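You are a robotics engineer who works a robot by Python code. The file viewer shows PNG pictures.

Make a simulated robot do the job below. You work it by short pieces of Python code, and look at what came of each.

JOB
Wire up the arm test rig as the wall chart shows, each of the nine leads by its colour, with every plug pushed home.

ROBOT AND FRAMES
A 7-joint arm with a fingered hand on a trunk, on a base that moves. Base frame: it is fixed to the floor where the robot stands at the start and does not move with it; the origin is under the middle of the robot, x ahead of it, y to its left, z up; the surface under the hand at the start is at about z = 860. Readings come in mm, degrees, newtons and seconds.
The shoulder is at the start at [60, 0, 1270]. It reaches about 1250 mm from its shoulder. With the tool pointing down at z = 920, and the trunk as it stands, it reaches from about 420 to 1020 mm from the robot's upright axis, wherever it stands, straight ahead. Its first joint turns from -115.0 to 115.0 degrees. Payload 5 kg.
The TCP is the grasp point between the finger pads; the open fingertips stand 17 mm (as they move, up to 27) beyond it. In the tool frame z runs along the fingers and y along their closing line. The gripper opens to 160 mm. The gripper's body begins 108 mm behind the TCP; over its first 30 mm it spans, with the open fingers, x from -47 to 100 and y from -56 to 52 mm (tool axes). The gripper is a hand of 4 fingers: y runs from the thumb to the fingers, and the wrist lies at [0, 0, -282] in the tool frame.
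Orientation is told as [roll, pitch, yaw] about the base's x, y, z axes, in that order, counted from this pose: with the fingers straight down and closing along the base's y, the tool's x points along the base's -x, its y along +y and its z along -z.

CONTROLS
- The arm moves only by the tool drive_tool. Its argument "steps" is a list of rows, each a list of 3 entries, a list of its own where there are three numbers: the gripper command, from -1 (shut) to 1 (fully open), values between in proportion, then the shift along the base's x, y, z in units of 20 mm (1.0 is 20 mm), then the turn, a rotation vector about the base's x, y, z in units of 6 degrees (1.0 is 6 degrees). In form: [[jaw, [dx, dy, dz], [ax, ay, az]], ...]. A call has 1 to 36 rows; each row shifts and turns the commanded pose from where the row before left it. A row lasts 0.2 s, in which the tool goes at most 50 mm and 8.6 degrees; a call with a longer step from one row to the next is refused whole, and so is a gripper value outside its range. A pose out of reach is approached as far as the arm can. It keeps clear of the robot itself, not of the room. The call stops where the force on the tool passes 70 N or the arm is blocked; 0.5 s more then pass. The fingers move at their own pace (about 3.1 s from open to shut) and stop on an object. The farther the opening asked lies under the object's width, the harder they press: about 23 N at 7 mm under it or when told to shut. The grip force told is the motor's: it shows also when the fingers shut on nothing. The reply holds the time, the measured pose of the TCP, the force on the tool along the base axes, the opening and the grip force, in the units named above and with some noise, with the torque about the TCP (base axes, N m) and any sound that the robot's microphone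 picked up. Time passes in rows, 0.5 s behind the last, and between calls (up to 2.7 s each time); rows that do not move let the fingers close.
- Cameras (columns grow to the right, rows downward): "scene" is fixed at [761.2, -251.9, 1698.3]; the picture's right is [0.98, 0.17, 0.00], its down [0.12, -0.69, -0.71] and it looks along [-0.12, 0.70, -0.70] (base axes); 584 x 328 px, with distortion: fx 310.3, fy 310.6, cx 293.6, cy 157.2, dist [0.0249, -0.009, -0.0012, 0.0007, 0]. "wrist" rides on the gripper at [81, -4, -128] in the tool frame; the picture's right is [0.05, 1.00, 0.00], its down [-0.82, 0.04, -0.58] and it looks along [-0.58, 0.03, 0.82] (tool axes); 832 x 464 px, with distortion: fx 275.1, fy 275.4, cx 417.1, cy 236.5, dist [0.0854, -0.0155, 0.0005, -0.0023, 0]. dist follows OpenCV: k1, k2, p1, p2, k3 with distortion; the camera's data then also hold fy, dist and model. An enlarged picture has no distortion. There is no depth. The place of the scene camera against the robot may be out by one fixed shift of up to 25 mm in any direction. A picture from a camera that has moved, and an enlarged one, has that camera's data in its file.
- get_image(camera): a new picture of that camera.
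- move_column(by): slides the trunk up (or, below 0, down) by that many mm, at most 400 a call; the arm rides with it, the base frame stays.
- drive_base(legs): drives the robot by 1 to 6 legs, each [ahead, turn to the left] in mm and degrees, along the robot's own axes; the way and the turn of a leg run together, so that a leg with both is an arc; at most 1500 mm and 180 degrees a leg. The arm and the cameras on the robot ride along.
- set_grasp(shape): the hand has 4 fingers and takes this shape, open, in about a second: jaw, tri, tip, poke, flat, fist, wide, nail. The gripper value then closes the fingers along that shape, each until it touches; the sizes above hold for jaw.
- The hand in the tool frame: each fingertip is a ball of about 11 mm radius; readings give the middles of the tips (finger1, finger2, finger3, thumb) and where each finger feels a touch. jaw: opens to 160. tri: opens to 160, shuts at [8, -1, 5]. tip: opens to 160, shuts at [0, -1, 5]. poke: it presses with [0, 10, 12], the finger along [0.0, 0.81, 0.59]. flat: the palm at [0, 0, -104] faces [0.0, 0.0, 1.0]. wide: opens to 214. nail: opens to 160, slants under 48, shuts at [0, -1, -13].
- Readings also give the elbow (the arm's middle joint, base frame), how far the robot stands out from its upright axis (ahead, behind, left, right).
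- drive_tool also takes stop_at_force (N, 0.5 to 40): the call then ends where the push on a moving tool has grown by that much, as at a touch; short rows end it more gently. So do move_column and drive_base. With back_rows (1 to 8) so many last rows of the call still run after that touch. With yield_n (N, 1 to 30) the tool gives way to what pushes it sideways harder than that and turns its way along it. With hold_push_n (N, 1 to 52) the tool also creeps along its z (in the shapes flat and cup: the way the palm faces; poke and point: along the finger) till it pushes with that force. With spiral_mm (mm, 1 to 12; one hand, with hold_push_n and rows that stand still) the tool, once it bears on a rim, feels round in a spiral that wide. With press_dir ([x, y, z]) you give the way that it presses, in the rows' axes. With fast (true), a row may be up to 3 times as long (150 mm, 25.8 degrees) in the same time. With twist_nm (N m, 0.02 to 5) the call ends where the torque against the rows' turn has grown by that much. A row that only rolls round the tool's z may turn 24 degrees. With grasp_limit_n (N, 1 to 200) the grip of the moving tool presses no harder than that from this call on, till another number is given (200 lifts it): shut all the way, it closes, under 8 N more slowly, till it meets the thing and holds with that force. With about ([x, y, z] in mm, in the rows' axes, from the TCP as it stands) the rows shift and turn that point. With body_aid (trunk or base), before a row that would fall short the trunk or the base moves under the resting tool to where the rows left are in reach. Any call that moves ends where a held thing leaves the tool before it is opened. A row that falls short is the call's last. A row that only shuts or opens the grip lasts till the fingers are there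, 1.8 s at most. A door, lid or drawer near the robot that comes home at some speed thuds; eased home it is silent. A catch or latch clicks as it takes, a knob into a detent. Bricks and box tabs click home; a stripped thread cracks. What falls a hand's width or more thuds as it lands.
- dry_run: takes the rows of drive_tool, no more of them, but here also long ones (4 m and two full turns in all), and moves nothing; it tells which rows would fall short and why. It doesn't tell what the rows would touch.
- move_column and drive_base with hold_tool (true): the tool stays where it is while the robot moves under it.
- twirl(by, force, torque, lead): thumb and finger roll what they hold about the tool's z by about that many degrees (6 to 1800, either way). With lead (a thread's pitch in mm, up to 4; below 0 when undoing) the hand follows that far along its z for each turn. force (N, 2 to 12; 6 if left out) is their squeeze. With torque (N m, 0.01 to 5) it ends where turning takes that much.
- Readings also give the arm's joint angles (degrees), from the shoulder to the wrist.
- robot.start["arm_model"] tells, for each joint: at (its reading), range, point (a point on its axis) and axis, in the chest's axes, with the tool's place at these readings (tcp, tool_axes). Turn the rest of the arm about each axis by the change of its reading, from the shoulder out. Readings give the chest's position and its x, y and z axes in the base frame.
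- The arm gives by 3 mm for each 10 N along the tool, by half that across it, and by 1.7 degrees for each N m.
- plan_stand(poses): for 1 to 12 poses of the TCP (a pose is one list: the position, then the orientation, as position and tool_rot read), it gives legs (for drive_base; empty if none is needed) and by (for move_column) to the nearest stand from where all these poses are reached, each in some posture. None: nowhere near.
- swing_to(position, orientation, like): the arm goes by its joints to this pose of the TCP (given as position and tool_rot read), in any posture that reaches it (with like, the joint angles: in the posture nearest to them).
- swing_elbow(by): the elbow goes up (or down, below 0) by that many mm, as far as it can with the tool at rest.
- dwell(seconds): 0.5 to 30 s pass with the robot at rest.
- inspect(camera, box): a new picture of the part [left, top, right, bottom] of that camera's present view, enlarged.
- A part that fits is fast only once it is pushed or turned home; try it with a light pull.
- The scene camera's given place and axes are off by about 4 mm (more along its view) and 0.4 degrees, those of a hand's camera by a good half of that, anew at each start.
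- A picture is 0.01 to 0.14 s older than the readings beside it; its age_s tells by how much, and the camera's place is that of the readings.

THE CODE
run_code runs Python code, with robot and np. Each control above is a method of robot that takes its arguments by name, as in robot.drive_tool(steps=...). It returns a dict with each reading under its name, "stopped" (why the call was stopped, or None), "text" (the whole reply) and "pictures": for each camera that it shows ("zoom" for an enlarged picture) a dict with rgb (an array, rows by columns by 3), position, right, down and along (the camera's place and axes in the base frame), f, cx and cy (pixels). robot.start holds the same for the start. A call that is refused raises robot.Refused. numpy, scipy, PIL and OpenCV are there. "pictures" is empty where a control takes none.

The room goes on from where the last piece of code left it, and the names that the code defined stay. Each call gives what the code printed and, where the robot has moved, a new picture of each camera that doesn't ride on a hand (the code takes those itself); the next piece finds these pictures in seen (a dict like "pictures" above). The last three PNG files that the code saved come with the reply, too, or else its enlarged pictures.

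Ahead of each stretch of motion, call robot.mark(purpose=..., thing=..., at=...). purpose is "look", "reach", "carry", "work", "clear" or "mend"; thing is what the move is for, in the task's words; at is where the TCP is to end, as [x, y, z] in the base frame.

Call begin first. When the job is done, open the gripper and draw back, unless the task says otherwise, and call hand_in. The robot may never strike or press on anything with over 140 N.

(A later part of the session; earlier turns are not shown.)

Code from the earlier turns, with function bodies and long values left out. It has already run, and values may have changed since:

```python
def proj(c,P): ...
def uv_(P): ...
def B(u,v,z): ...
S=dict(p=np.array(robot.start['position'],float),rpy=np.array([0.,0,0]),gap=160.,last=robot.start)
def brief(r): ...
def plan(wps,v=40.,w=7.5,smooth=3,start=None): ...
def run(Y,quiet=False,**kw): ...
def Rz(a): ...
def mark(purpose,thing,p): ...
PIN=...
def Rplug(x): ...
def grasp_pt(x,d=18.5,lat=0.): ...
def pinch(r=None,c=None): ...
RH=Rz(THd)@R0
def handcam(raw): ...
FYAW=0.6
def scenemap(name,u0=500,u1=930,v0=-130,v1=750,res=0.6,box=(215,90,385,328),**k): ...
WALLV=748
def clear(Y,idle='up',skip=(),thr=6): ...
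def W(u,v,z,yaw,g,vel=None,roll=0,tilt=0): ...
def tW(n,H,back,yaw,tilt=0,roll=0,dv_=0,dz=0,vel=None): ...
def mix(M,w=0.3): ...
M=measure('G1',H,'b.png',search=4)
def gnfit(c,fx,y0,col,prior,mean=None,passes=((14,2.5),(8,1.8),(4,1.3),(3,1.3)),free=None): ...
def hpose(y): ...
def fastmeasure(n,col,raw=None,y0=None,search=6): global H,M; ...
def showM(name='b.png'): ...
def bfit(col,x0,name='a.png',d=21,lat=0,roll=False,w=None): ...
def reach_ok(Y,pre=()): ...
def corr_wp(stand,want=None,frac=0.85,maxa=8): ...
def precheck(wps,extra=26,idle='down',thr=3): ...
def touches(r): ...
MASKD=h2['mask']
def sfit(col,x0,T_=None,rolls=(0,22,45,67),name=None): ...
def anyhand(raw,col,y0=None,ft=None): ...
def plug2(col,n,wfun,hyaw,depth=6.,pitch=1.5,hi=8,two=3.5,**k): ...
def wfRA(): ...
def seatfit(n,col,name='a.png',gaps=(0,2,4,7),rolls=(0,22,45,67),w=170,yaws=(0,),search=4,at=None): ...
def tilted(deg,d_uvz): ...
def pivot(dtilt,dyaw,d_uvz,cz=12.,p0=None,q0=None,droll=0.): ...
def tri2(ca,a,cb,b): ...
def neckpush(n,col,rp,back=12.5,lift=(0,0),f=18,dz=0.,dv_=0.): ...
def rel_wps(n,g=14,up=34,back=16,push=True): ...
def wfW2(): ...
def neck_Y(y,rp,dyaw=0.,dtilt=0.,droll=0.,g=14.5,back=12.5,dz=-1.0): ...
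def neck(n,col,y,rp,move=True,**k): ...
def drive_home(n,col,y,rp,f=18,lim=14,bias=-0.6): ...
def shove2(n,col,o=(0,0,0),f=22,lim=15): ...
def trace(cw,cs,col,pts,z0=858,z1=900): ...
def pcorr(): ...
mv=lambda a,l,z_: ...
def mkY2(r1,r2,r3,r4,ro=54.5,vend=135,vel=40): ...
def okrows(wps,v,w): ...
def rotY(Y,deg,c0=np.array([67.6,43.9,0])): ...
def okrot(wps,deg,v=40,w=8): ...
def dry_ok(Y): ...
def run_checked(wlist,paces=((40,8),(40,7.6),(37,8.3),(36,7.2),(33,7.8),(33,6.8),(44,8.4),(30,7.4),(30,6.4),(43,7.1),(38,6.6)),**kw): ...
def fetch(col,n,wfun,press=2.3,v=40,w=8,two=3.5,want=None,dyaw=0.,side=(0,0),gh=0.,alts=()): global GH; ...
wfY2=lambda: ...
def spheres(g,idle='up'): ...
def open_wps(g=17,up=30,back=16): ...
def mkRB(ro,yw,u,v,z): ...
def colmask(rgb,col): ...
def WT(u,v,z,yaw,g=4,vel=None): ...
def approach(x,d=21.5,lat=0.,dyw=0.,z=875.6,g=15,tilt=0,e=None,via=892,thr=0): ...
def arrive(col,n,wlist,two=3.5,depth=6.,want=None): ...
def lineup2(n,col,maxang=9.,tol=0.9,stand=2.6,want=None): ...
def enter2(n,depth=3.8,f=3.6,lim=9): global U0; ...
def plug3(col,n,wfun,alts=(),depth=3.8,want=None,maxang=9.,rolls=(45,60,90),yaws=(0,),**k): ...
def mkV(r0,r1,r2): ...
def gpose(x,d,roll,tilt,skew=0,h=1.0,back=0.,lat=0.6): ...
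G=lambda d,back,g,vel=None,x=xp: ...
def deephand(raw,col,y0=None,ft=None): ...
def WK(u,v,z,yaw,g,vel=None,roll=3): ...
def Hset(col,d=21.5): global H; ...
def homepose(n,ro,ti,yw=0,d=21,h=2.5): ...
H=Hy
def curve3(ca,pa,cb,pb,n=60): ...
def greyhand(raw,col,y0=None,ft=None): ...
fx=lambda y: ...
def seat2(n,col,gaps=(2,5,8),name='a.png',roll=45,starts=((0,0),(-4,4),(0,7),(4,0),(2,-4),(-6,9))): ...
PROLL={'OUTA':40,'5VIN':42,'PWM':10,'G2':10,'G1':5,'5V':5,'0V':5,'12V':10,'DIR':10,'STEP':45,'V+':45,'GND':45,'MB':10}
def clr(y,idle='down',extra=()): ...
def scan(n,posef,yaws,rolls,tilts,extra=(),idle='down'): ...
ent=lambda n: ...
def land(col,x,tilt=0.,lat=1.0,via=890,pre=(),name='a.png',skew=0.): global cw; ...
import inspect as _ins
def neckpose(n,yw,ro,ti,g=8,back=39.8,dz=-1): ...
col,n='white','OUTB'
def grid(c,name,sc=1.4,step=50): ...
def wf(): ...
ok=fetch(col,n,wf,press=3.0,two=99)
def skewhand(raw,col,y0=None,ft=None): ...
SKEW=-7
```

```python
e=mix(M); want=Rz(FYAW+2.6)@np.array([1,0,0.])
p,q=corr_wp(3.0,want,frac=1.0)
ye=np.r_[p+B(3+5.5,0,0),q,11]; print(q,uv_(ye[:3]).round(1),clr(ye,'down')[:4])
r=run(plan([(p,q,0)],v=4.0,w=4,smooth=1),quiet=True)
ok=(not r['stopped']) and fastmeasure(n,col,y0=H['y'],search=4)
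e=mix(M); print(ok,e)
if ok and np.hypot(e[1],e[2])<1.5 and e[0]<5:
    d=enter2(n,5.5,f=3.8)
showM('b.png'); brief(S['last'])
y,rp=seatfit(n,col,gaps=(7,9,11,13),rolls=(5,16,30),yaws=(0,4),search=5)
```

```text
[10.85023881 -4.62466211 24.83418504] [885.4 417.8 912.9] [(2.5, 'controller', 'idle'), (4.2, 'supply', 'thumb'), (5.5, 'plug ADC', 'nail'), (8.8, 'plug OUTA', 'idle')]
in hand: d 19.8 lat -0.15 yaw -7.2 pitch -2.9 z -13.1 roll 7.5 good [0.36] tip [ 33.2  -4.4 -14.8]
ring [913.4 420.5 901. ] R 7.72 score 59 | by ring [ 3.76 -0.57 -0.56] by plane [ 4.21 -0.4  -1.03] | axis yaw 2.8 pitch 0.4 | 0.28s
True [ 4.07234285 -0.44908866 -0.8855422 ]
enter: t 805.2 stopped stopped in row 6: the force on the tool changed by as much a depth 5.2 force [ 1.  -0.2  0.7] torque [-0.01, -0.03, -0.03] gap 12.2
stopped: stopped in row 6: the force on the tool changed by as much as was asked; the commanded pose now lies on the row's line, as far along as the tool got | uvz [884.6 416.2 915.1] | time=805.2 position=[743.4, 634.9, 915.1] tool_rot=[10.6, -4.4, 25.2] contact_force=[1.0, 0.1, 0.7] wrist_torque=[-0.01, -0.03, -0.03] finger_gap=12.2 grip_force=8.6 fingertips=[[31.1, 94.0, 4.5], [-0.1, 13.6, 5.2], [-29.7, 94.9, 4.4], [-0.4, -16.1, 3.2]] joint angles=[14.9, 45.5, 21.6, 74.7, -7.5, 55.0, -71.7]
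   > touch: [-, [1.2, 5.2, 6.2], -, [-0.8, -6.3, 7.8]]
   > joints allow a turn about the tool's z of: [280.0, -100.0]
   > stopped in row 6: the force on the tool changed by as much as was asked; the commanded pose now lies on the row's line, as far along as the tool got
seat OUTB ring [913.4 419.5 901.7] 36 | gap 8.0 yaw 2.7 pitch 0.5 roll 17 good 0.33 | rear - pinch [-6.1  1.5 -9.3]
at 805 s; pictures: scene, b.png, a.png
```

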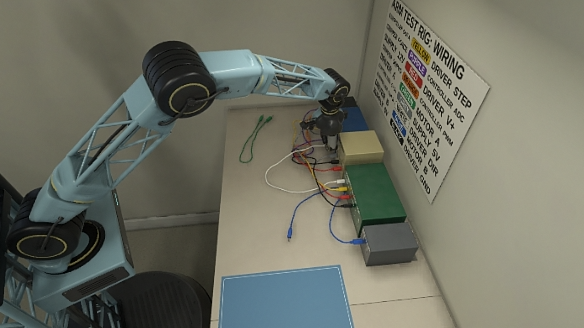

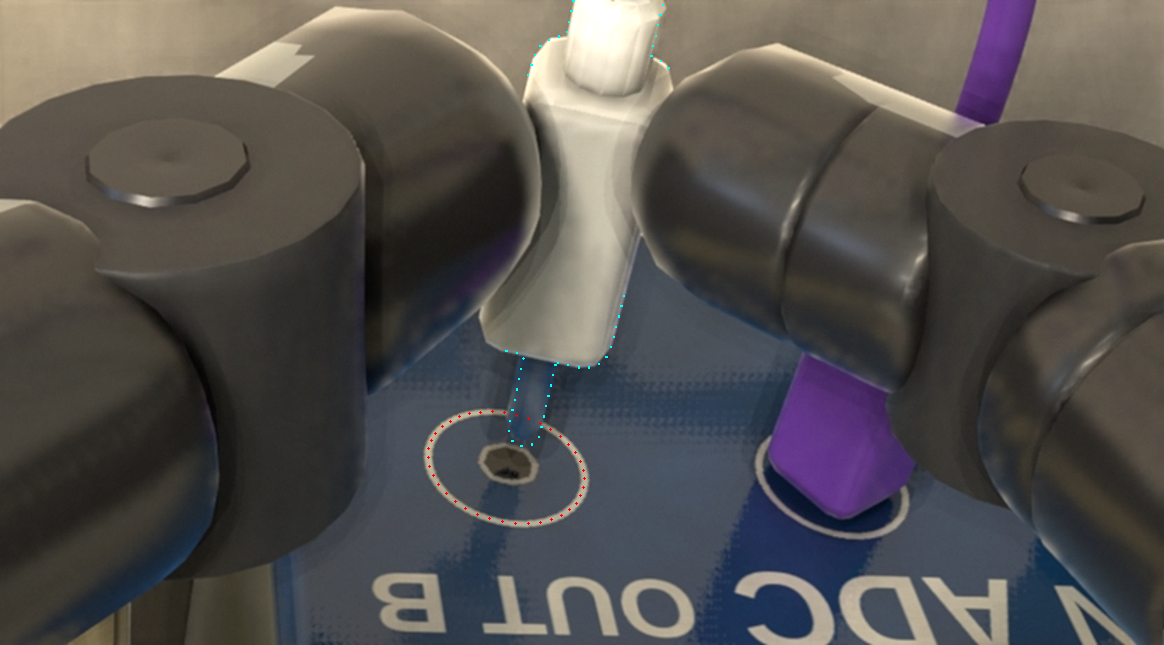

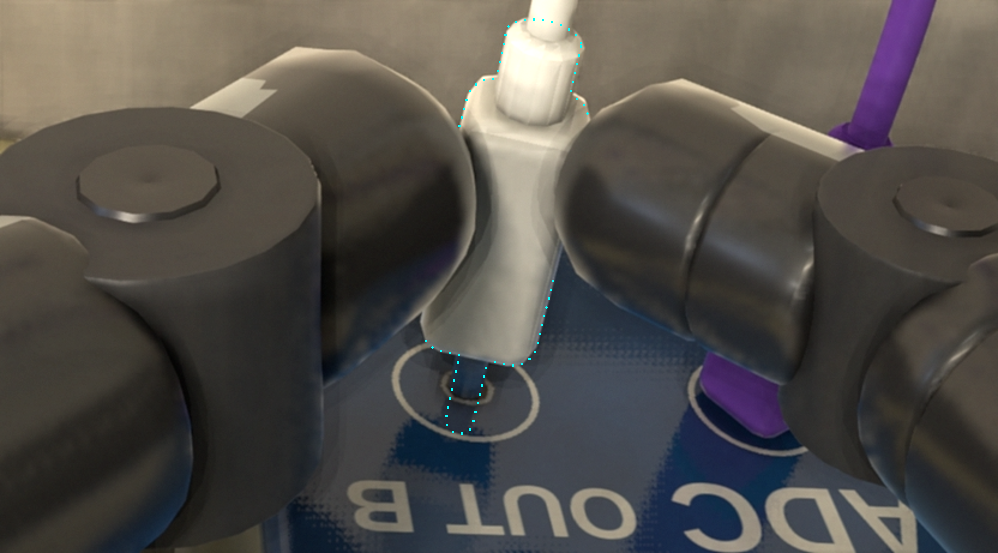

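```python
fasthand=anyhand
y,rp=neck(n,col,y,rp,dyaw=-3.0,droll=2.5,dtilt=0)
y2,rp2=seat2(n,col,gaps=(6,8),roll=y[5],starts=((0,0),(4,2),(8,4),(2,6),(-3,3)),name='b.png')
brief(S['last'])
```

```text
clear: {'supply': (4.3, 'thumb', 0), 'controller': (3.9, 'idle', 0), 'plug 5V': (5.0, 'thumb', 8), 'plug OUTA': (5.1, 'idle', 8), 'plug ADC': (5.2, 'finger', 0)} of 9
behind 808.2 None [None, None, None, None] [ 0.  -0.2  0.6]
seat OUTB ring [913.4 420.6 900.7] 46 | gap 9.2 yaw 2.1 pitch 0.7 roll 20 good 0.52 | rear - pinch [12.  -0.1  2.5]
[([8.3, -0.0, 0.0, 1.1, 4.0, 19.9], 0.5), ([7.1, 0.1, 0.1, -0.2, 9.1, 24.3], 0.49), ([7.0, 0.2, -0.0, -0.2, 9.1, 24.2], 0.48), ([7.3, 0.1, 0.1, -0.2, 8.3, 20.6], 0.48)]
ring [913.4 420.6 900.7] pinch [864.8 419.  897.7] rear-pinch [13.   0.6  0.5]
stopped: None | uvz [863.8 418.5 902.6] | time=808.2 position=[722.8, 631.6, 902.6] tool_rot=[13.1, -4.6, 22.1] contact_force=[0.1, -0.2, 0.6] wrist_torque=[0.01, 0.01, -0.01] finger_gap=0.0 grip_force=12.6 fingertips=[[29.9, 117.5, -8.0], [-0.1, 8.0, 7.0], [-30.8, 114.4, -5.5], [-0.2, -12.9, 5.9]] joint angles=[16.1, 43.7, 22.2, 80.4, -5.4, 49.7, -69.7]
   > mean force: [0.0, -0.49, 0.14]
   > joints allow a turn about the tool's z of: [280.0, -80.0]
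at 808 s; pictures: scene, a.png, b.png
```

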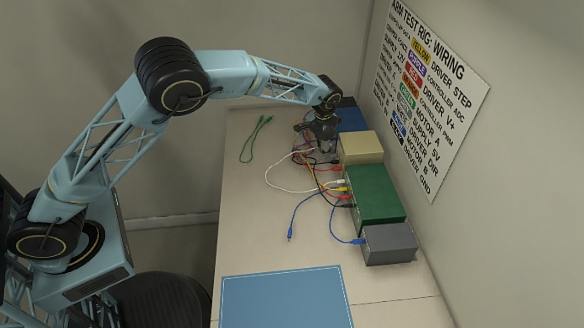

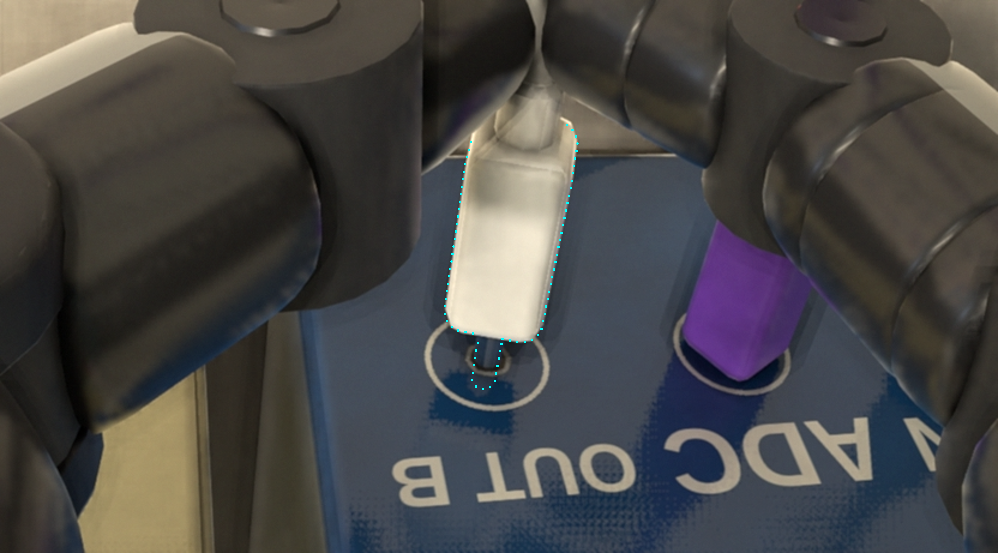

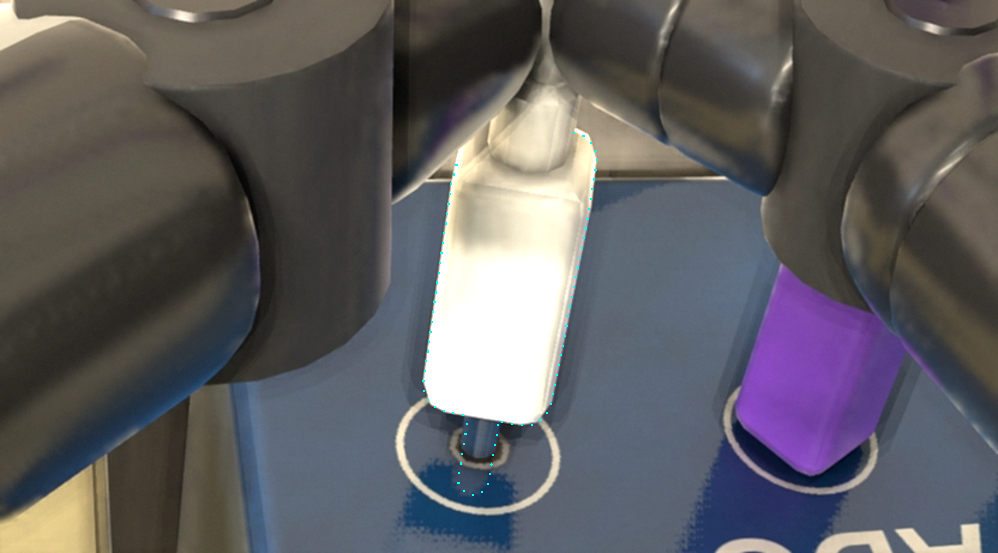

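```python
mark('work','white plug into CONTROLLER OUT B',S['p']+B(12,0.5,3.5))
y,rp=drive_home(n,col,y2,rp2+[0,0,0.8]); brief(S['last'])
```

```text
line up 0.7 3.8 ahead 8.3
in line 809.7 None [-8.1 -0.7  0.4]
seat OUTB ring [913.4 420.  901.4] 37 | gap 4.5 yaw -0.0 pitch -0.1 roll 36 good 0.50 | rear - pinch [11.9  0.9 -1.3]
press 811.2 None [-15.7  -1.8  -0.4] [None, None, None, [-8.4, -8.3, 2.5]] SNAP
seat OUTB ring [913.4 419.8 898.4] 19 | gap -0.3 yaw 0.7 pitch 0.1 roll 37 good 0.48 | rear - pinch [11.7  0.8 -2. ]
stopped: None | uvz [876.5 419.7 905.8] | time=811.2 position=[734.7, 636.1, 905.8] tool_rot=[13.0, -4.2, 22.2] contact_force=[-14.7, -5.9, -0.4] wrist_torque=[0.02, 0.07, -0.04] finger_gap=0.0 grip_force=14.3 fingertips=[[30.1, 102.1, 2.0], [-0.1, 8.0, 7.0], [-30.0, 94.9, 3.8], [-0.6, -12.6, 4.5]] joint angles=[15.9, 45.2, 22.1, 77.2, -5.5, 51.9, -70.1]
   > mean force: [-12.89, -5.84, -0.04]
   > touch: [-, -, -, [-8.4, -8.3, 2.5]]
   > joints allow a turn about the tool's z of: [280.0, -90.0]
   > heard: snap
at 811 s; pictures: scene, b.png, a.png
```

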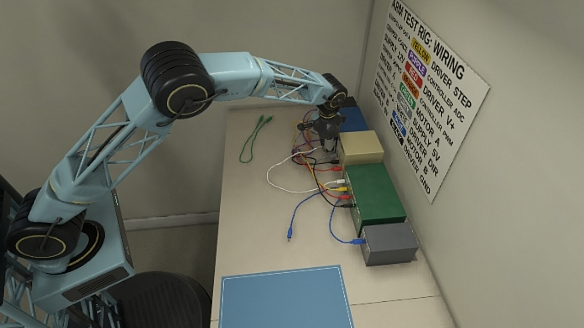

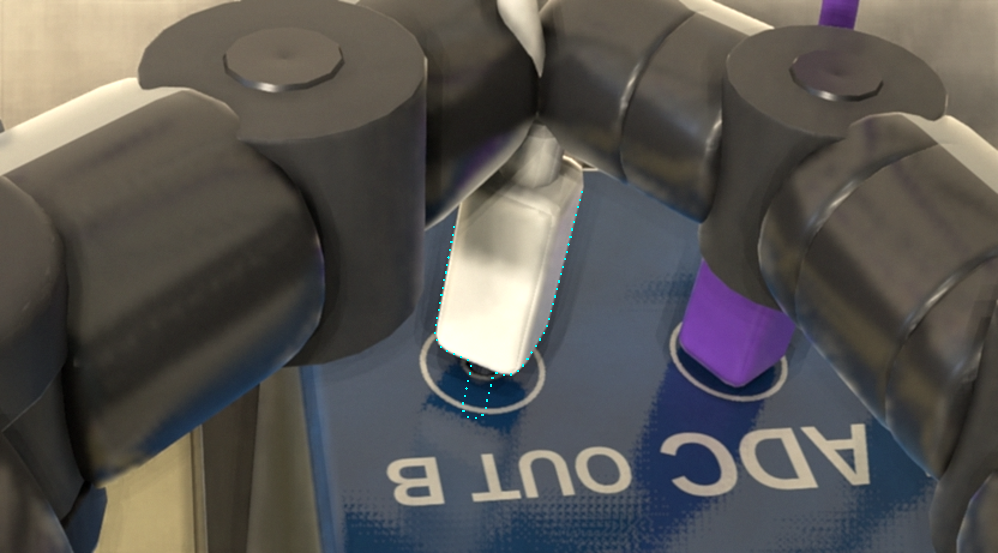

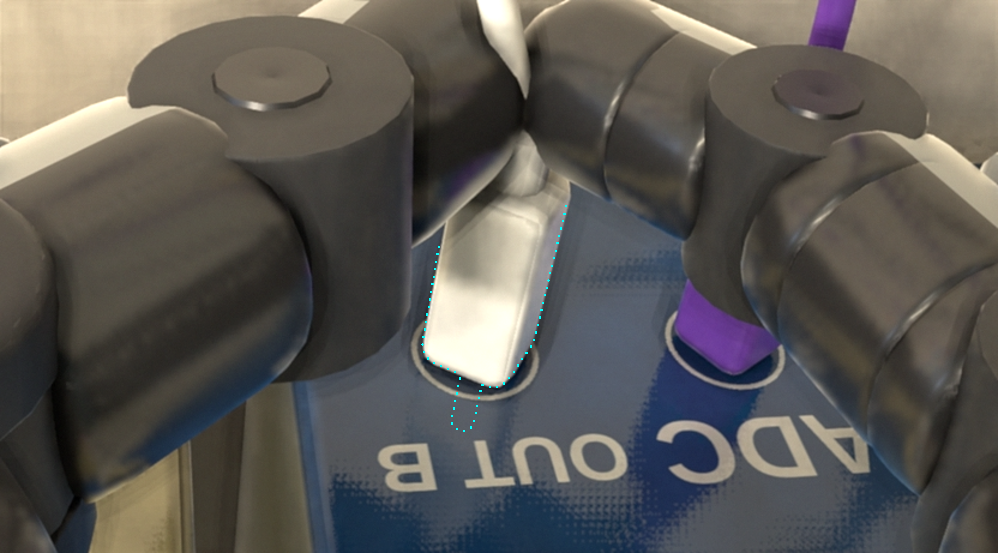

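```python
PROLL['OUTB']=37
T=scenemap('m.png')
xa=sfit('green',[685,662,55],name='a.png'); xb=sfit('green',[645,676,77],name='b.png')
Hset('green'); H['tip'][2]=-14
print('WALLV',WALLV)
for n_,ex in (('A',()),('B',('A',)),('MA',('A','B'))):
    for e_ in ex: PROLL[e_]=45
    print('entry rolled'); scan(n_,ent(n_),(0,4),(35,40,43,46,49,52),(0,4,8),ex)
    print('entry yaw'); scan(n_,ent(n_),(8,12),(5,10,15,20),(0,4),ex)
```

```text
scene fit green [682.7 658.4 867.6  49.9   0.   15.5] [(0.48, -1), (0.48, 15), (0.46, -36), (0.48, -20)]
scene fit green [644.  669.3 866.3  69.2   0.    1. ] [(0.45, 1), (0.44, 14), (0.42, -44), (0.43, -19)]
WALLV 748
entry rolled
A yaw 0 roll 35 tilt 8 [(-4.2, 'driver', 'idle'), (-1.6, 'plug MB', 'thumb'), (6.8, 'plug GND', 'nail')]
A yaw 0 roll 35 tilt 0 [(-4.3, 'driver', 'idle'), (-3.2, 'plug MB', 'thumb'), (10.5, 'plug GND', 'nail')]
A yaw 4 roll 35 tilt 8 [(-5.5, 'plug MB', 'thumb'), (0.2, 'driver', 'idle'), (8.7, 'plug GND', 'nail')]
A yaw 4 roll 35 tilt 4 [(-6.2, 'plug MB', 'thumb'), (-0.1, 'driver', 'idle'), (10.5, 'plug GND', 'nail')]
entry yaw
A yaw 8 roll 10 tilt 4 [(6.4, 'driver', 'idle'), (8.0, 'plug STEP', 'idle'), (10.9, 'plug GND', 'finger')]
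A yaw 8 roll 15 tilt 4 [(6.0, 'driver', 'idle'), (10.9, 'plug GND', 'nail'), (12.2, 'motor', 'thumb')]
A yaw 12 roll 10 tilt 4 [(7.6, 'motor', 'thumb'), (9.0, 'plug STEP', 'idle'), (11.6, 'driver', 'thumb')]
A yaw 12 roll 15 tilt 4 [(6.8, 'motor', 'thumb'), (11.7, 'driver', 'thumb'), (13.3, 'plug GND', 'nail')]
entry rolled
B yaw 0 roll 52 tilt 8 [(-6.0, 'plug MB', 'thumb'), (11.0, 'bench', 'thumb'), (11.5, 'plug A', 'nail')]
B yaw 0 roll 35 tilt 0 [(-7.6, 'plug MB', 'thumb'), (-4.3, 'driver', 'idle'), (10.4, 'plug A', 'nail')]
B yaw 4 roll 52 tilt 8 [(-8.4, 'plug MB', 'thumb'), (11.0, 'bench', 'thumb'), (13.0, 'plug A', 'nail')]
B yaw 4 roll 35 tilt 0 [(-8.6, 'plug MB', 'thumb'), (-0.4, 'driver', 'idle'), (12.3, 'plug A', 'nail')]
entry yaw
B yaw 8 roll 10 tilt 4 [(6.4, 'driver', 'idle'), (7.9, 'plug MB', 'thumb'), (7.9, 'plug V+', 'idle')]
B yaw 8 roll 15 tilt 4 [(4.4, 'plug MB', 'thumb'), (6.0, 'driver', 'idle'), (10.8, 'plug A', 'nail')]
B yaw 12 roll 10 tilt 4 [(6.0, 'plug MB', 'thumb'), (7.6, 'motor', 'thumb'), (8.9, 'plug V+', 'idle')]
B yaw 12 roll 10 tilt 0 [(3.7, 'motor', 'thumb'), (7.7, 'plug MB', 'thumb'), (9.3, 'plug V+', 'idle')]
entry rolled
MA yaw 0 roll 52 tilt 0 [(14.3, 'plug MB', 'nail'), (14.6, 'bench', 'thumb'), (19.6, 'driver', 'idle')]
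MA yaw 0 roll 49 tilt 0 [(13.4, 'plug MB', 'nail'), (14.9, 'driver', 'idle'), (18.9, 'bench', 'thumb')]
MA yaw 4 roll 49 tilt 0 [(15.4, 'plug MB', 'nail'), (16.3, 'driver', 'idle'), (18.9, 'bench', 'thumb')]
MA yaw 4 roll 52 tilt 0 [(14.6, 'bench', 'thumb'), (16.3, 'plug MB', 'nail'), (20.8, 'driver', 'idle')]
entry yaw
MA yaw 8 roll 15 tilt 4 [(6.0, 'driver', 'idle'), (11.7, 'plug MB', 'finger'), (12.8, 'plug B', 'idle')]
MA yaw 8 roll 20 tilt 4 [(5.6, 'driver', 'idle'), (12.3, 'plug MB', 'nail'), (16.6, 'motor', 'idle')]
MA yaw 12 roll 15 tilt 4 [(11.9, 'driver', 'idle'), (13.2, 'plug B', 'idle'), (14.3, 'plug MB', 'finger')]
MA yaw 12 roll 20 tilt 4 [(11.0, 'driver', 'idle'), (14.7, 'plug MB', 'nail'), (19.2, 'motor', 'idle')]
at 811 s; pictures: m.png, a.png, b.png
```

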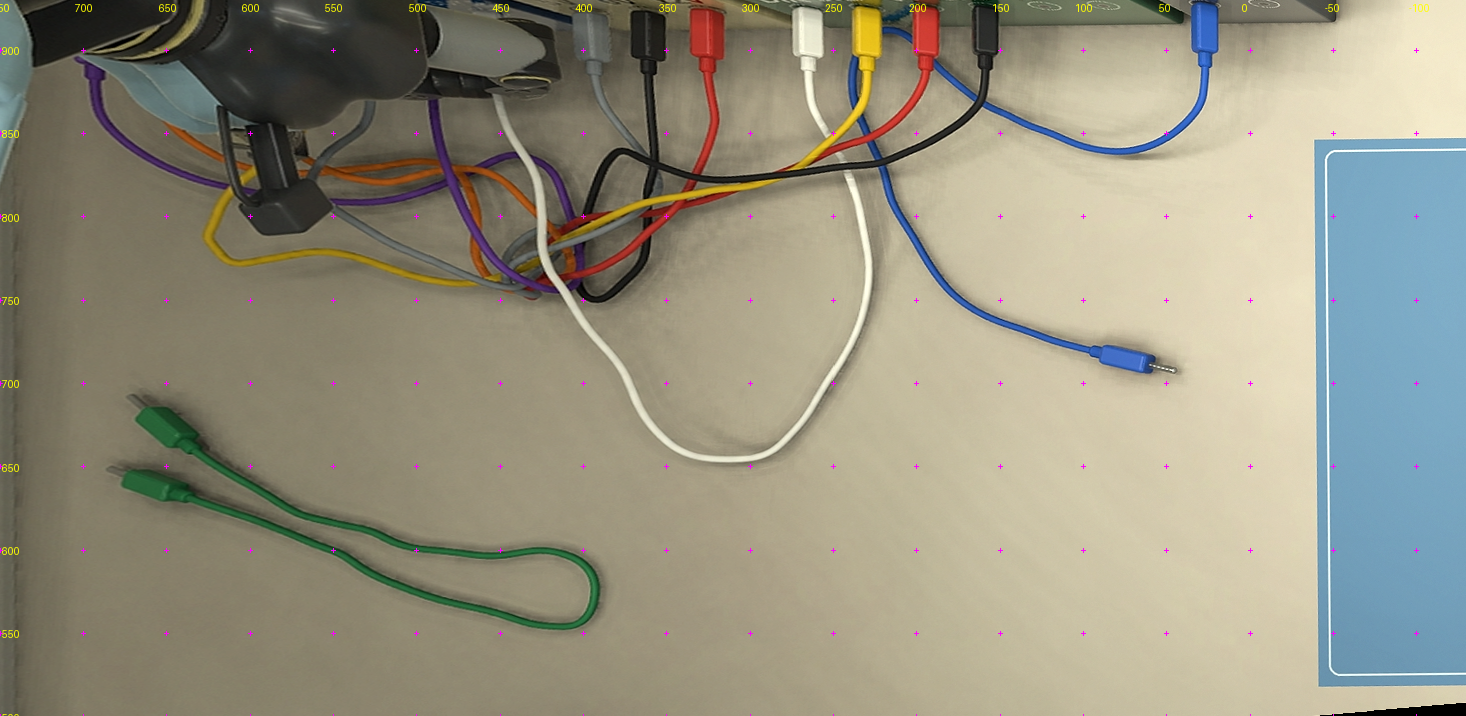

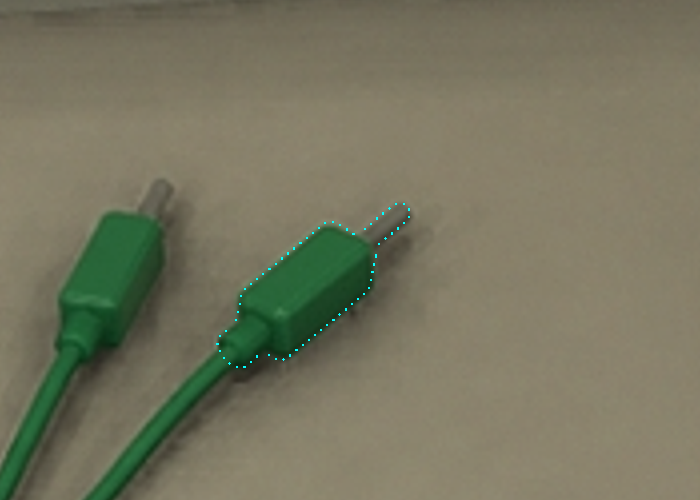

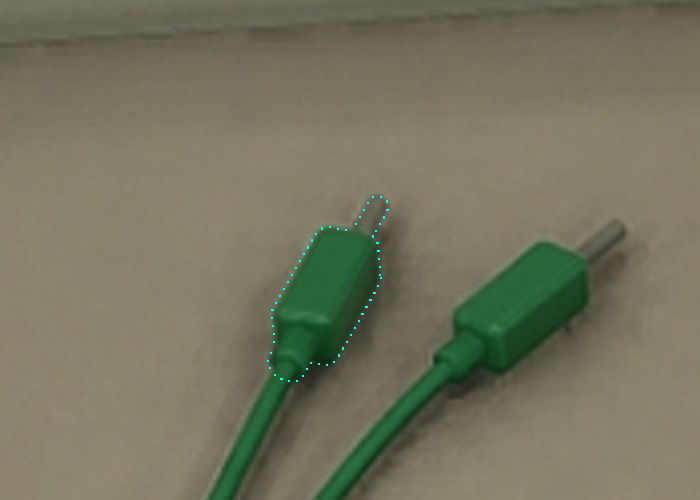

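```python
w1=rel_wps('OUTB'); Y1=plan(w1,v=22,w=6,smooth=1); print([clr(y_,'both')[:2] for y_ in Y1[1::2]])
g_=grasp_pt(xa,21.5)+[2.5,1.5]; yw=60.5
w2=[W(790,470,960,22,15,roll=6),W(700,600,940,55,15,tilt=2),W(g_[0],g_[1],903,yw,15,18,tilt=3)]
Y2=plan(w2,v=42,w=8.2,start=(Y1[-1,:3],Y1[-1,3:6],Y1[-1,6])); print(len(Y2)); bad=clear(Y2,'both',thr=14)
okr=reach_ok(np.vstack([Y1[:1],Y1[-1:],Y2[1:],np.r_[Y2[-1,:2],879,Y2[-1,3:]]]))
if okr and all(b[0]>2.5 for b in bad.values()):
    mark('clear','white plug at CONTROLLER OUT B',Y1[-1,:3]); r=run(Y1,quiet=True); print(r['time'],r['stopped'],uv_(r['contact_force']).round(1),touches(r))
    if not r['stopped']:
        yA,_=seatfit('OUTB','white','b.png',gaps=(0,2),w=170)
        mark('reach','green plug',w2[-1][0]); r=run_checked([w2],paces=((42,8.2),(40,8),(37,8.3),(36,7.2)))
        S['p']=np.array(r['position'])+[0,0,0.8]
        x2,_,_,_=bfit('green',np.r_[xb[:2]+[2.5,1.5],866.2,xb[3],0,0],None,d=21.5,roll=True,w=200)
        x,off,dy,cw=bfit('green',np.r_[xa[:2]+[2.5,1.5],866.2,xa[3],0,0],'a.png',d=21.5,roll=True,w=200)
```

```text
[[(-2.6, 'plug OUTB', 'thumb'), (5.0, 'plug OUTA', 'idle')], [(3.4, 'plug OUTB', 'thumb'), (6.7, 'plug ADC', 'finger')], [(26.6, 'plug OUTB', 'nail'), (27.1, 'controller', 'idle')]]
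13
clear: {'wall': (7.3, 'idle', 12)} of 13
813.3 None [ 0.  -0.3  0.1] [None, None, None, None]
seat OUTB ring [913.4 419.7 900.4] 19 | gap -0.2 yaw -0.7 pitch 0.7 roll 33 good 0.47 | rear - pinch [ 27.3   8.9 -31.5]
pace 42 8.2 12
stopped: None | uvz [675.3 643.4 908.5] | time=816.1 position=[481.6, 798.8, 908.5] tool_rot=[-0.2, -3.5, 75.9] contact_force=[-1.0, 0.4, 0.1] wrist_torque=[-0.01, -0.01, -0.01] finger_gap=13.6 grip_force=0.0 fingertips=[[30.9, 125.3, -15.4], [-0.3, 18.0, 6.5], [-30.2, 124.9, -15.1], [-0.1, -19.8, 4.4]] joint angles=[-4.7, 45.2, 29.0, 78.3, -23.2, 58.8, -88.1]
   > joints allow a turn about the tool's z of: [160.0, -100.0]
   err [3.8 1.2 0.6] rows 12
bench fit green [ 6.444e+02  6.694e+02  8.651e+02  7.010e+01 -2.000e-01  3.200e+00] good 0.38 off [-38.9   6.4] = ahead/left [-7.2 38.7] dyaw 9.6 pinch [676.  642.8 903.1]
bench fit green [683.2 660.3 865.5  50.3  -0.    4.7] good 0.40 off [-6.5  0.9] = ahead/left [-3.5  5.6] dyaw -10.2 pinch [676.  642.8 903.1]
at 816 s; pictures: scene, b.png, a.png
```

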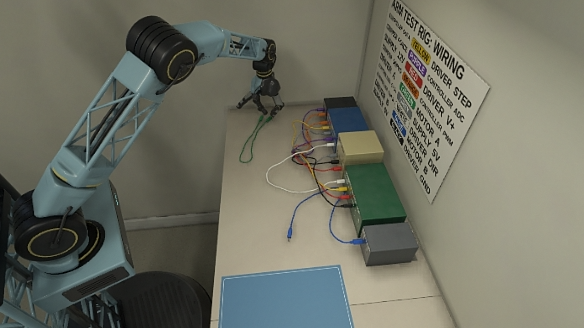

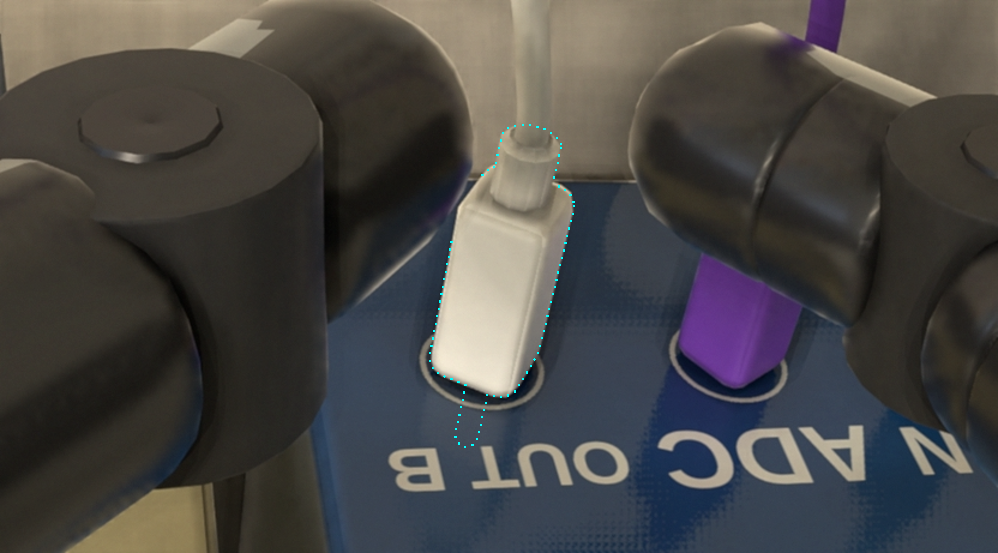

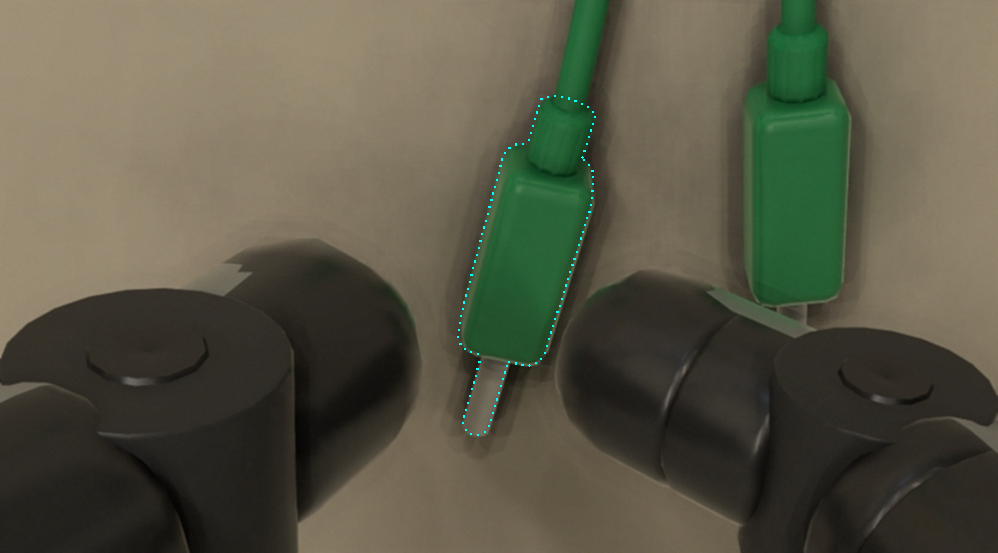

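```python
col,n='green','A'
wps=approach(x,d=15,lat=-0.1,dyw=10,z=878,tilt=3,via=892); mark('reach','green plug',wps[-1][0]+[0,0,-4])
r=run(plan(wps,smooth=1),quiet=True,grasp_limit_n=9); print(r['stopped'],touches(r),uv_(r['contact_force']).round(1))
x,off,dy,cw=bfit(col,x,'b.png',d=15,lat=-0.1,w=200); z=pinch(c=cw)[2]
if np.hypot(*off)<3 and not r['stopped']:
    o2=grasp_pt(x,21.3,0.3)-pinch(c=cw)[:2]; q=S['rpy'].copy()
    r=run(plan([(S['p']+B(off[0]*0.9,off[1]*0.9,875.4-z),q,15,2.2),(S['p']+B(o2[0],o2[1],875-z),q,15,3),(S['p']+B(o2[0],o2[1],871-z),q,15,2.5)],smooth=1),stop_at_force=2.5)
    x,off,dy,cw=bfit(col,x,'a.png',d=21.5,lat=1.0,roll=True,w=200)
```

```text
None [None, [2.3, 28.1, 11.6], None, None] [ 0.  -0.7  0.1]
bench fit green [ 6.841e+02  6.609e+02  8.659e+02  5.000e+01 -0.000e+00  3.000e-01] good 0.44 off [1.2 1.2] = ahead/left [ 1.7 -0.1] dyaw -10.0 pinch [673.3 648.1 878.2]
stopped: stopped in row 6: the force on the tool changed by as much as was asked; the commanded pose now lies on the row's line, as far along as the tool got | uvz [669.  644.  879.8] | time=819.2 position=[475.4, 797.7, 879.8] tool_rot=[0.0, -3.9, 75.3] contact_force=[0.1, 0.2, 1.2] wrist_torque=[-0.01, 0.01, -0.01] finger_gap=15.0 grip_force=0.0 fingertips=[[30.9, 125.3, -15.4], [-0.3, 17.1, 6.4], [-30.2, 124.9, -15.1], [-0.1, -19.8, 4.4]] joint angles=[-5.2, 46.3, 28.4, 80.1, -23.8, 55.6, -86.6]
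   > touch: [-, -, -, [7.7, -22.4, 18.8]]
   > joints allow a turn about the tool's z of: [150.0, -100.0]
   > stopped in row 6: the force on the tool changed by as much as was asked; the commanded pose now lies on the row's line, as far along as the tool got
   err [0. 0. 0.] rows 6
bench fit green [ 6.832e+02  6.603e+02  8.649e+02  5.270e+01 -3.000e-01 -4.000e-01] good 0.41 off [-0.2 -1.2] = ahead/left [-1.  -0.6] dyaw -7.3 pinch [669.5 644.9 874.2]
at 819 s; pictures: scene, b.png, a.png
```

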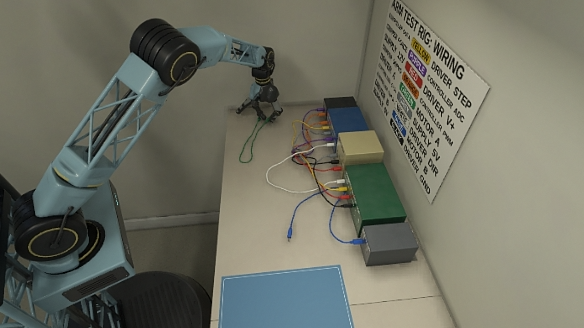

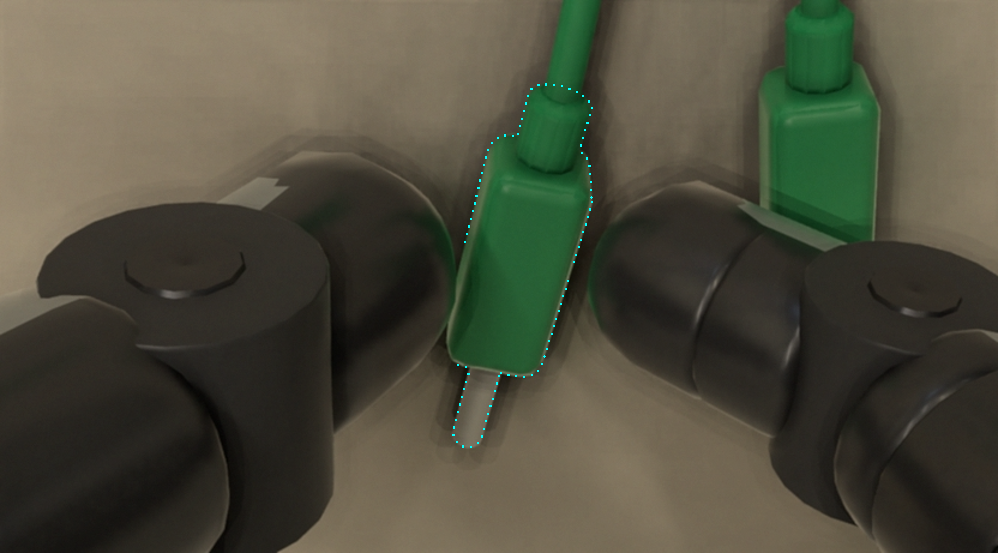

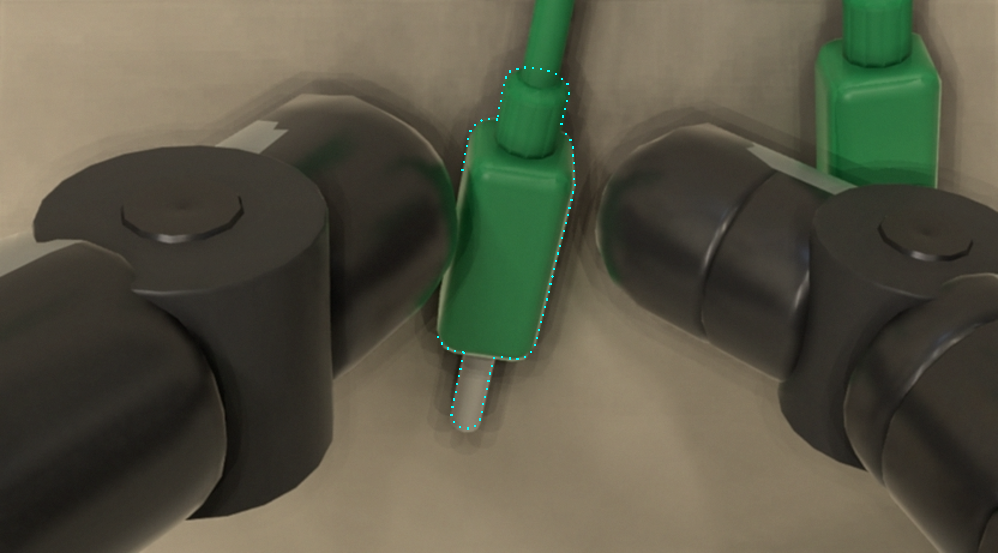

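```python
Hset('green',20.5); H['tip'][2]=-14.3; H['tip'][1]=-0.6-36.5*np.sin(np.radians(5.5)); SKEW=-5.5
def wf(): return [W(676,622,922,59,0,tilt=3),W(712,520,946,38,0,tilt=3),W(742,380,955,16,0,tilt=3),W(775,200,955,9,0,tilt=3,roll=4),W(822,55,955,9,0,30,tilt=3,roll=9),tW(n,H,20,9,4,11,dz=28,dv_=-14,vel=22),tW(n,H,9,9,4,11,dz=7,vel=14),tW(n,H,7,9,4,11,vel=6)]
print(precheck(wf()))
Y=plan(wf(),v=40,w=8,start=(S['p']+[0,0,18],S['rpy'],0.))
for y_ in Y[-9:]: print(uv_(y_[:3]).round(0),clr(np.r_[y_[:6],11],'down')[:3])
```

```text
clear: {'plug STEP': (9.4, 'idle', 24)} of 25
26 rows
True
[809.  93. 960.] [(74.4, 'plug STEP', 'idle'), (76.7, 'plug V+', 'idle'), (77.5, 'bench', 'nail')]
[820.  73. 958.] [(67.4, 'plug V+', 'idle'), (70.6, 'driver', 'idle'), (72.8, 'plug STEP', 'idle')]
[833.  66. 954.] [(57.8, 'driver', 'idle'), (58.4, 'plug V+', 'idle'), (61.7, 'plug MB', 'nail')]
[847.  72. 946.] [(43.3, 'driver', 'idle'), (47.1, 'plug V+', 'idle'), (53.3, 'motor', 'thumb')]
[858.  82. 937.] [(31.7, 'driver', 'idle'), (36.2, 'plug V+', 'idle'), (37.4, 'plug GND', 'nail')]
[866.  90. 928.] [(23.6, 'plug GND', 'nail'), (24.0, 'driver', 'idle'), (26.5, 'plug STEP', 'idle')]
[870.  94. 919.] [(15.5, 'plug GND', 'nail'), (16.5, 'plug STEP', 'idle'), (20.0, 'driver', 'idle')]
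[872.  95. 914.] [(11.0, 'plug STEP', 'idle'), (12.5, 'plug GND', 'nail'), (18.0, 'driver', 'idle')]
[873.  95. 913.] [(9.2, 'plug STEP', 'idle'), (12.4, 'plug GND', 'nail'), (17.5, 'driver', 'idle')]
at 819 s; pictures: scene
```

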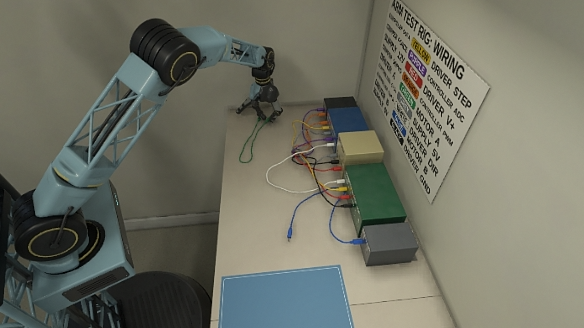

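```python
fasthand=skewhand
ok=fetch(col,n,wf,press=3.2,two=99,dyaw=1.5)
print(ok); showM('b.png'); brief(S['last'])
```

```text
lifted: t 821.2 stopped None gap 11.7 grip 9.1 [[30.5, 99.2, 2.8], [0.3, 13.0, 4.9], [-31.3, 99.7, 2.5], [0.4, -18.2, 2.5]] [None, [1.4, 4.0, 6.2], None, [-1.0, -8.1, 6.5]]
pace 40 8 25
carried: t 826.5 stopped None gap 11.3 grip 8.9 force [-0.3  0.4  0.1] [None, [0.6, 4.8, 5.7], None, [0.4, -8.0, 7.4]] [[30.7, 93.3, 4.0], [0.3, 13.0, 4.9], [-29.9, 94.8, 4.0], [0.2, -16.8, 3.3]]
in hand: d 21.0 lat -0.91 yaw -4.3 pitch -4.7 z -13.2 roll 7.5 good [0.39, 0.37, 0.39, 0.39, 0.39] tip [ 36.2  -3.7 -16.2]
ring [916.7 100.1 900.6] R 7.69 score 83 | by ring [ 6.29  0.53 -0.04] by plane [6.19 0.49 0.06] | axis yaw 4.9 pitch -1.4 | 0.42s
True
stopped: None | uvz [872.5  95.8 914.9] | time=826.5 position=[816.3, 322.6, 914.9] tool_rot=[11.0, -3.9, 23.9] contact_force=[-0.4, 0.3, 0.1] wrist_torque=[0.02, -0.01, 0.02] finger_gap=11.3 grip_force=8.9 fingertips=[[30.7, 93.3, 4.0], [0.3, 13.0, 4.9], [-29.9, 94.8, 4.0], [0.2, -16.8, 3.3]] joint angles=[25.9, 36.1, -0.2, 89.1, 14.5, 53.7, -108.6]
   > touch: [-, [0.6, 4.8, 5.7], -, [0.4, -8.0, 7.4]]
   > joints allow a turn about the tool's z of: [310.0, -10.0]
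at 827 s; pictures: scene, b.png
```

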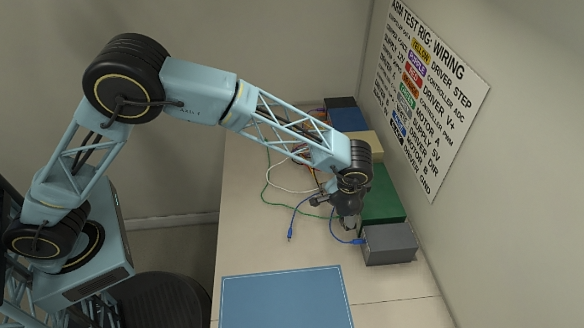

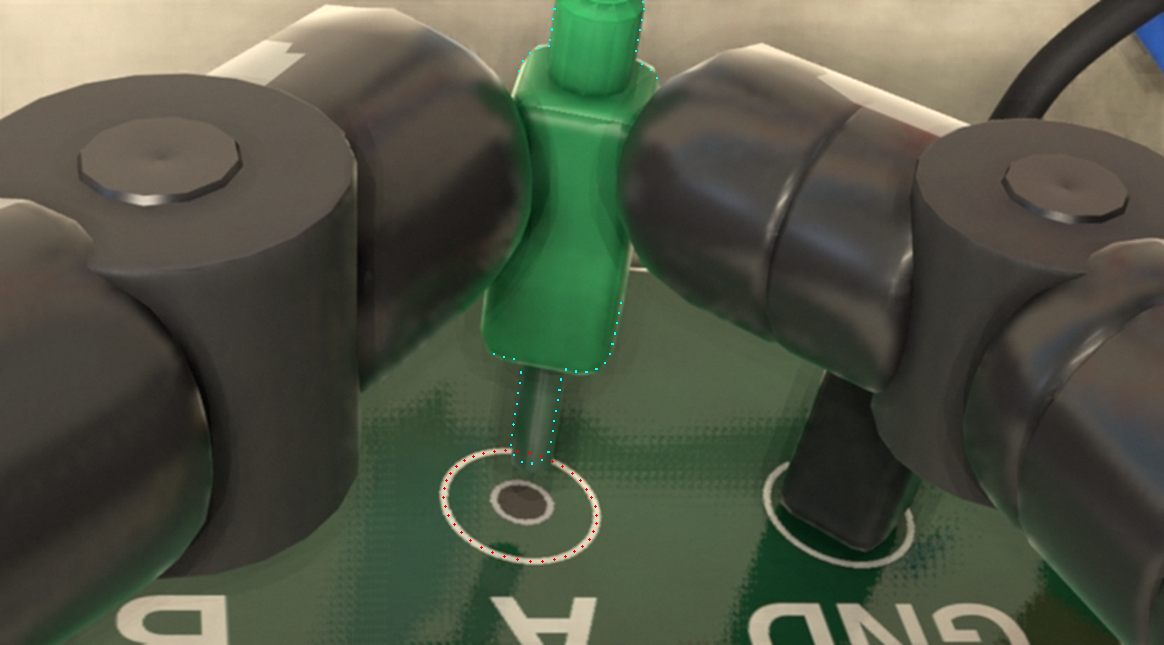

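```python
def square_in(n,col,yaw=3.5,depth=6.,rolls=(5,18,30)):
    want=Rz(FYAW+yaw)@np.array([1,0,0.]); p,q=corr_wp(3.0,want,frac=1.0)
    ye=np.r_[p+B(3+depth,0,0),q,11]; c_=clr(ye,'down'); print(q.round(1),uv_(ye[:3]).round(1),c_[:4])
    if c_[0][0]<0.5: print('TOO TIGHT'); return None,None
    r=run(plan([(p,q,0)],v=4.0,w=4,smooth=1),quiet=True)
    ok=(not r['stopped']) and fastmeasure(n,col,y0=H['y'],search=4); e=mix(M)
    if ok and not(np.hypot(e[1],e[2])<1.5 and e[0]<5.5):
        p,q=corr_wp(2.6,M['ax']+1e-4); r=run(plan([(p,S['rpy'],0)],v=4.0,w=4,smooth=1),quiet=True); ok=(not r['stopped']) and fastmeasure(n,col,y0=H['y'],search=4); e=mix(M)
    if ok and np.hypot(e[1],e[2])<1.6 and e[0]<5.5: enter2(n,depth,f=3.8)
    else: print('NOT ENTERED')
    showM('b.png'); brief(S['last']); L=PIN[col][0]
    return seatfit(n,col,gaps=(L-7,L-5,L-3,L-1),rolls=rolls,yaws=(0,4),search=5)
y,rp=square_in(n,col,3.5,6.)
```

```text
[10.9 -5.3 22.8] [884.3  96.8 911.7] [(3.7, 'driver', 'idle'), (6.7, 'plug GND', 'finger'), (8.3, 'plug STEP', 'idle'), (11.5, 'motor', 'thumb')]
in hand: d 20.9 lat -0.90 yaw -4.4 pitch -4.3 z -13.2 roll 6.3 good [0.38] tip [ 36.2  -3.7 -15.9]
ring [916.7 100.4 901.4] R 7.65 score 81 | by ring [3.97 0.55 0.53] by plane [3.3  0.31 1.2 ] | axis yaw 3.6 pitch -0.1 | 0.13s
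enter: t 828.5 stopped None depth 4.7 force [-2.7 -0.8  0.2] torque [0.02, 0.05, -0.01] gap 11.3
stopped: None | uvz [883.1  95.1 913.5] | time=828.5 position=[826.7, 324.8, 913.5] tool_rot=[10.7, -4.9, 22.9] contact_force=[-2.4, -1.5, 0.2] wrist_torque=[0.02, 0.05, -0.01] finger_gap=11.3 grip_force=9.7 fingertips=[[30.7, 93.3, 4.0], [0.3, 13.0, 4.9], [-29.9, 94.8, 4.0], [0.2, -16.8, 3.3]] joint angles=[25.6, 36.7, -0.3, 88.1, 14.6, 52.9, -107.6]
   > touch: [-, [1.0, 4.3, 6.5], -, [-0.5, -8.1, 6.6]]
   > joints allow a turn about the tool's z of: [310.0, -10.0]
seat A ring [916.7  99.8 900. ] 69 | gap 11.9 yaw 3.4 pitch 0.0 roll 19 good 0.40 | rear - pinch [-5.9  0.6 -9.5]
at 829 s; pictures: scene, b.png, a.png
```

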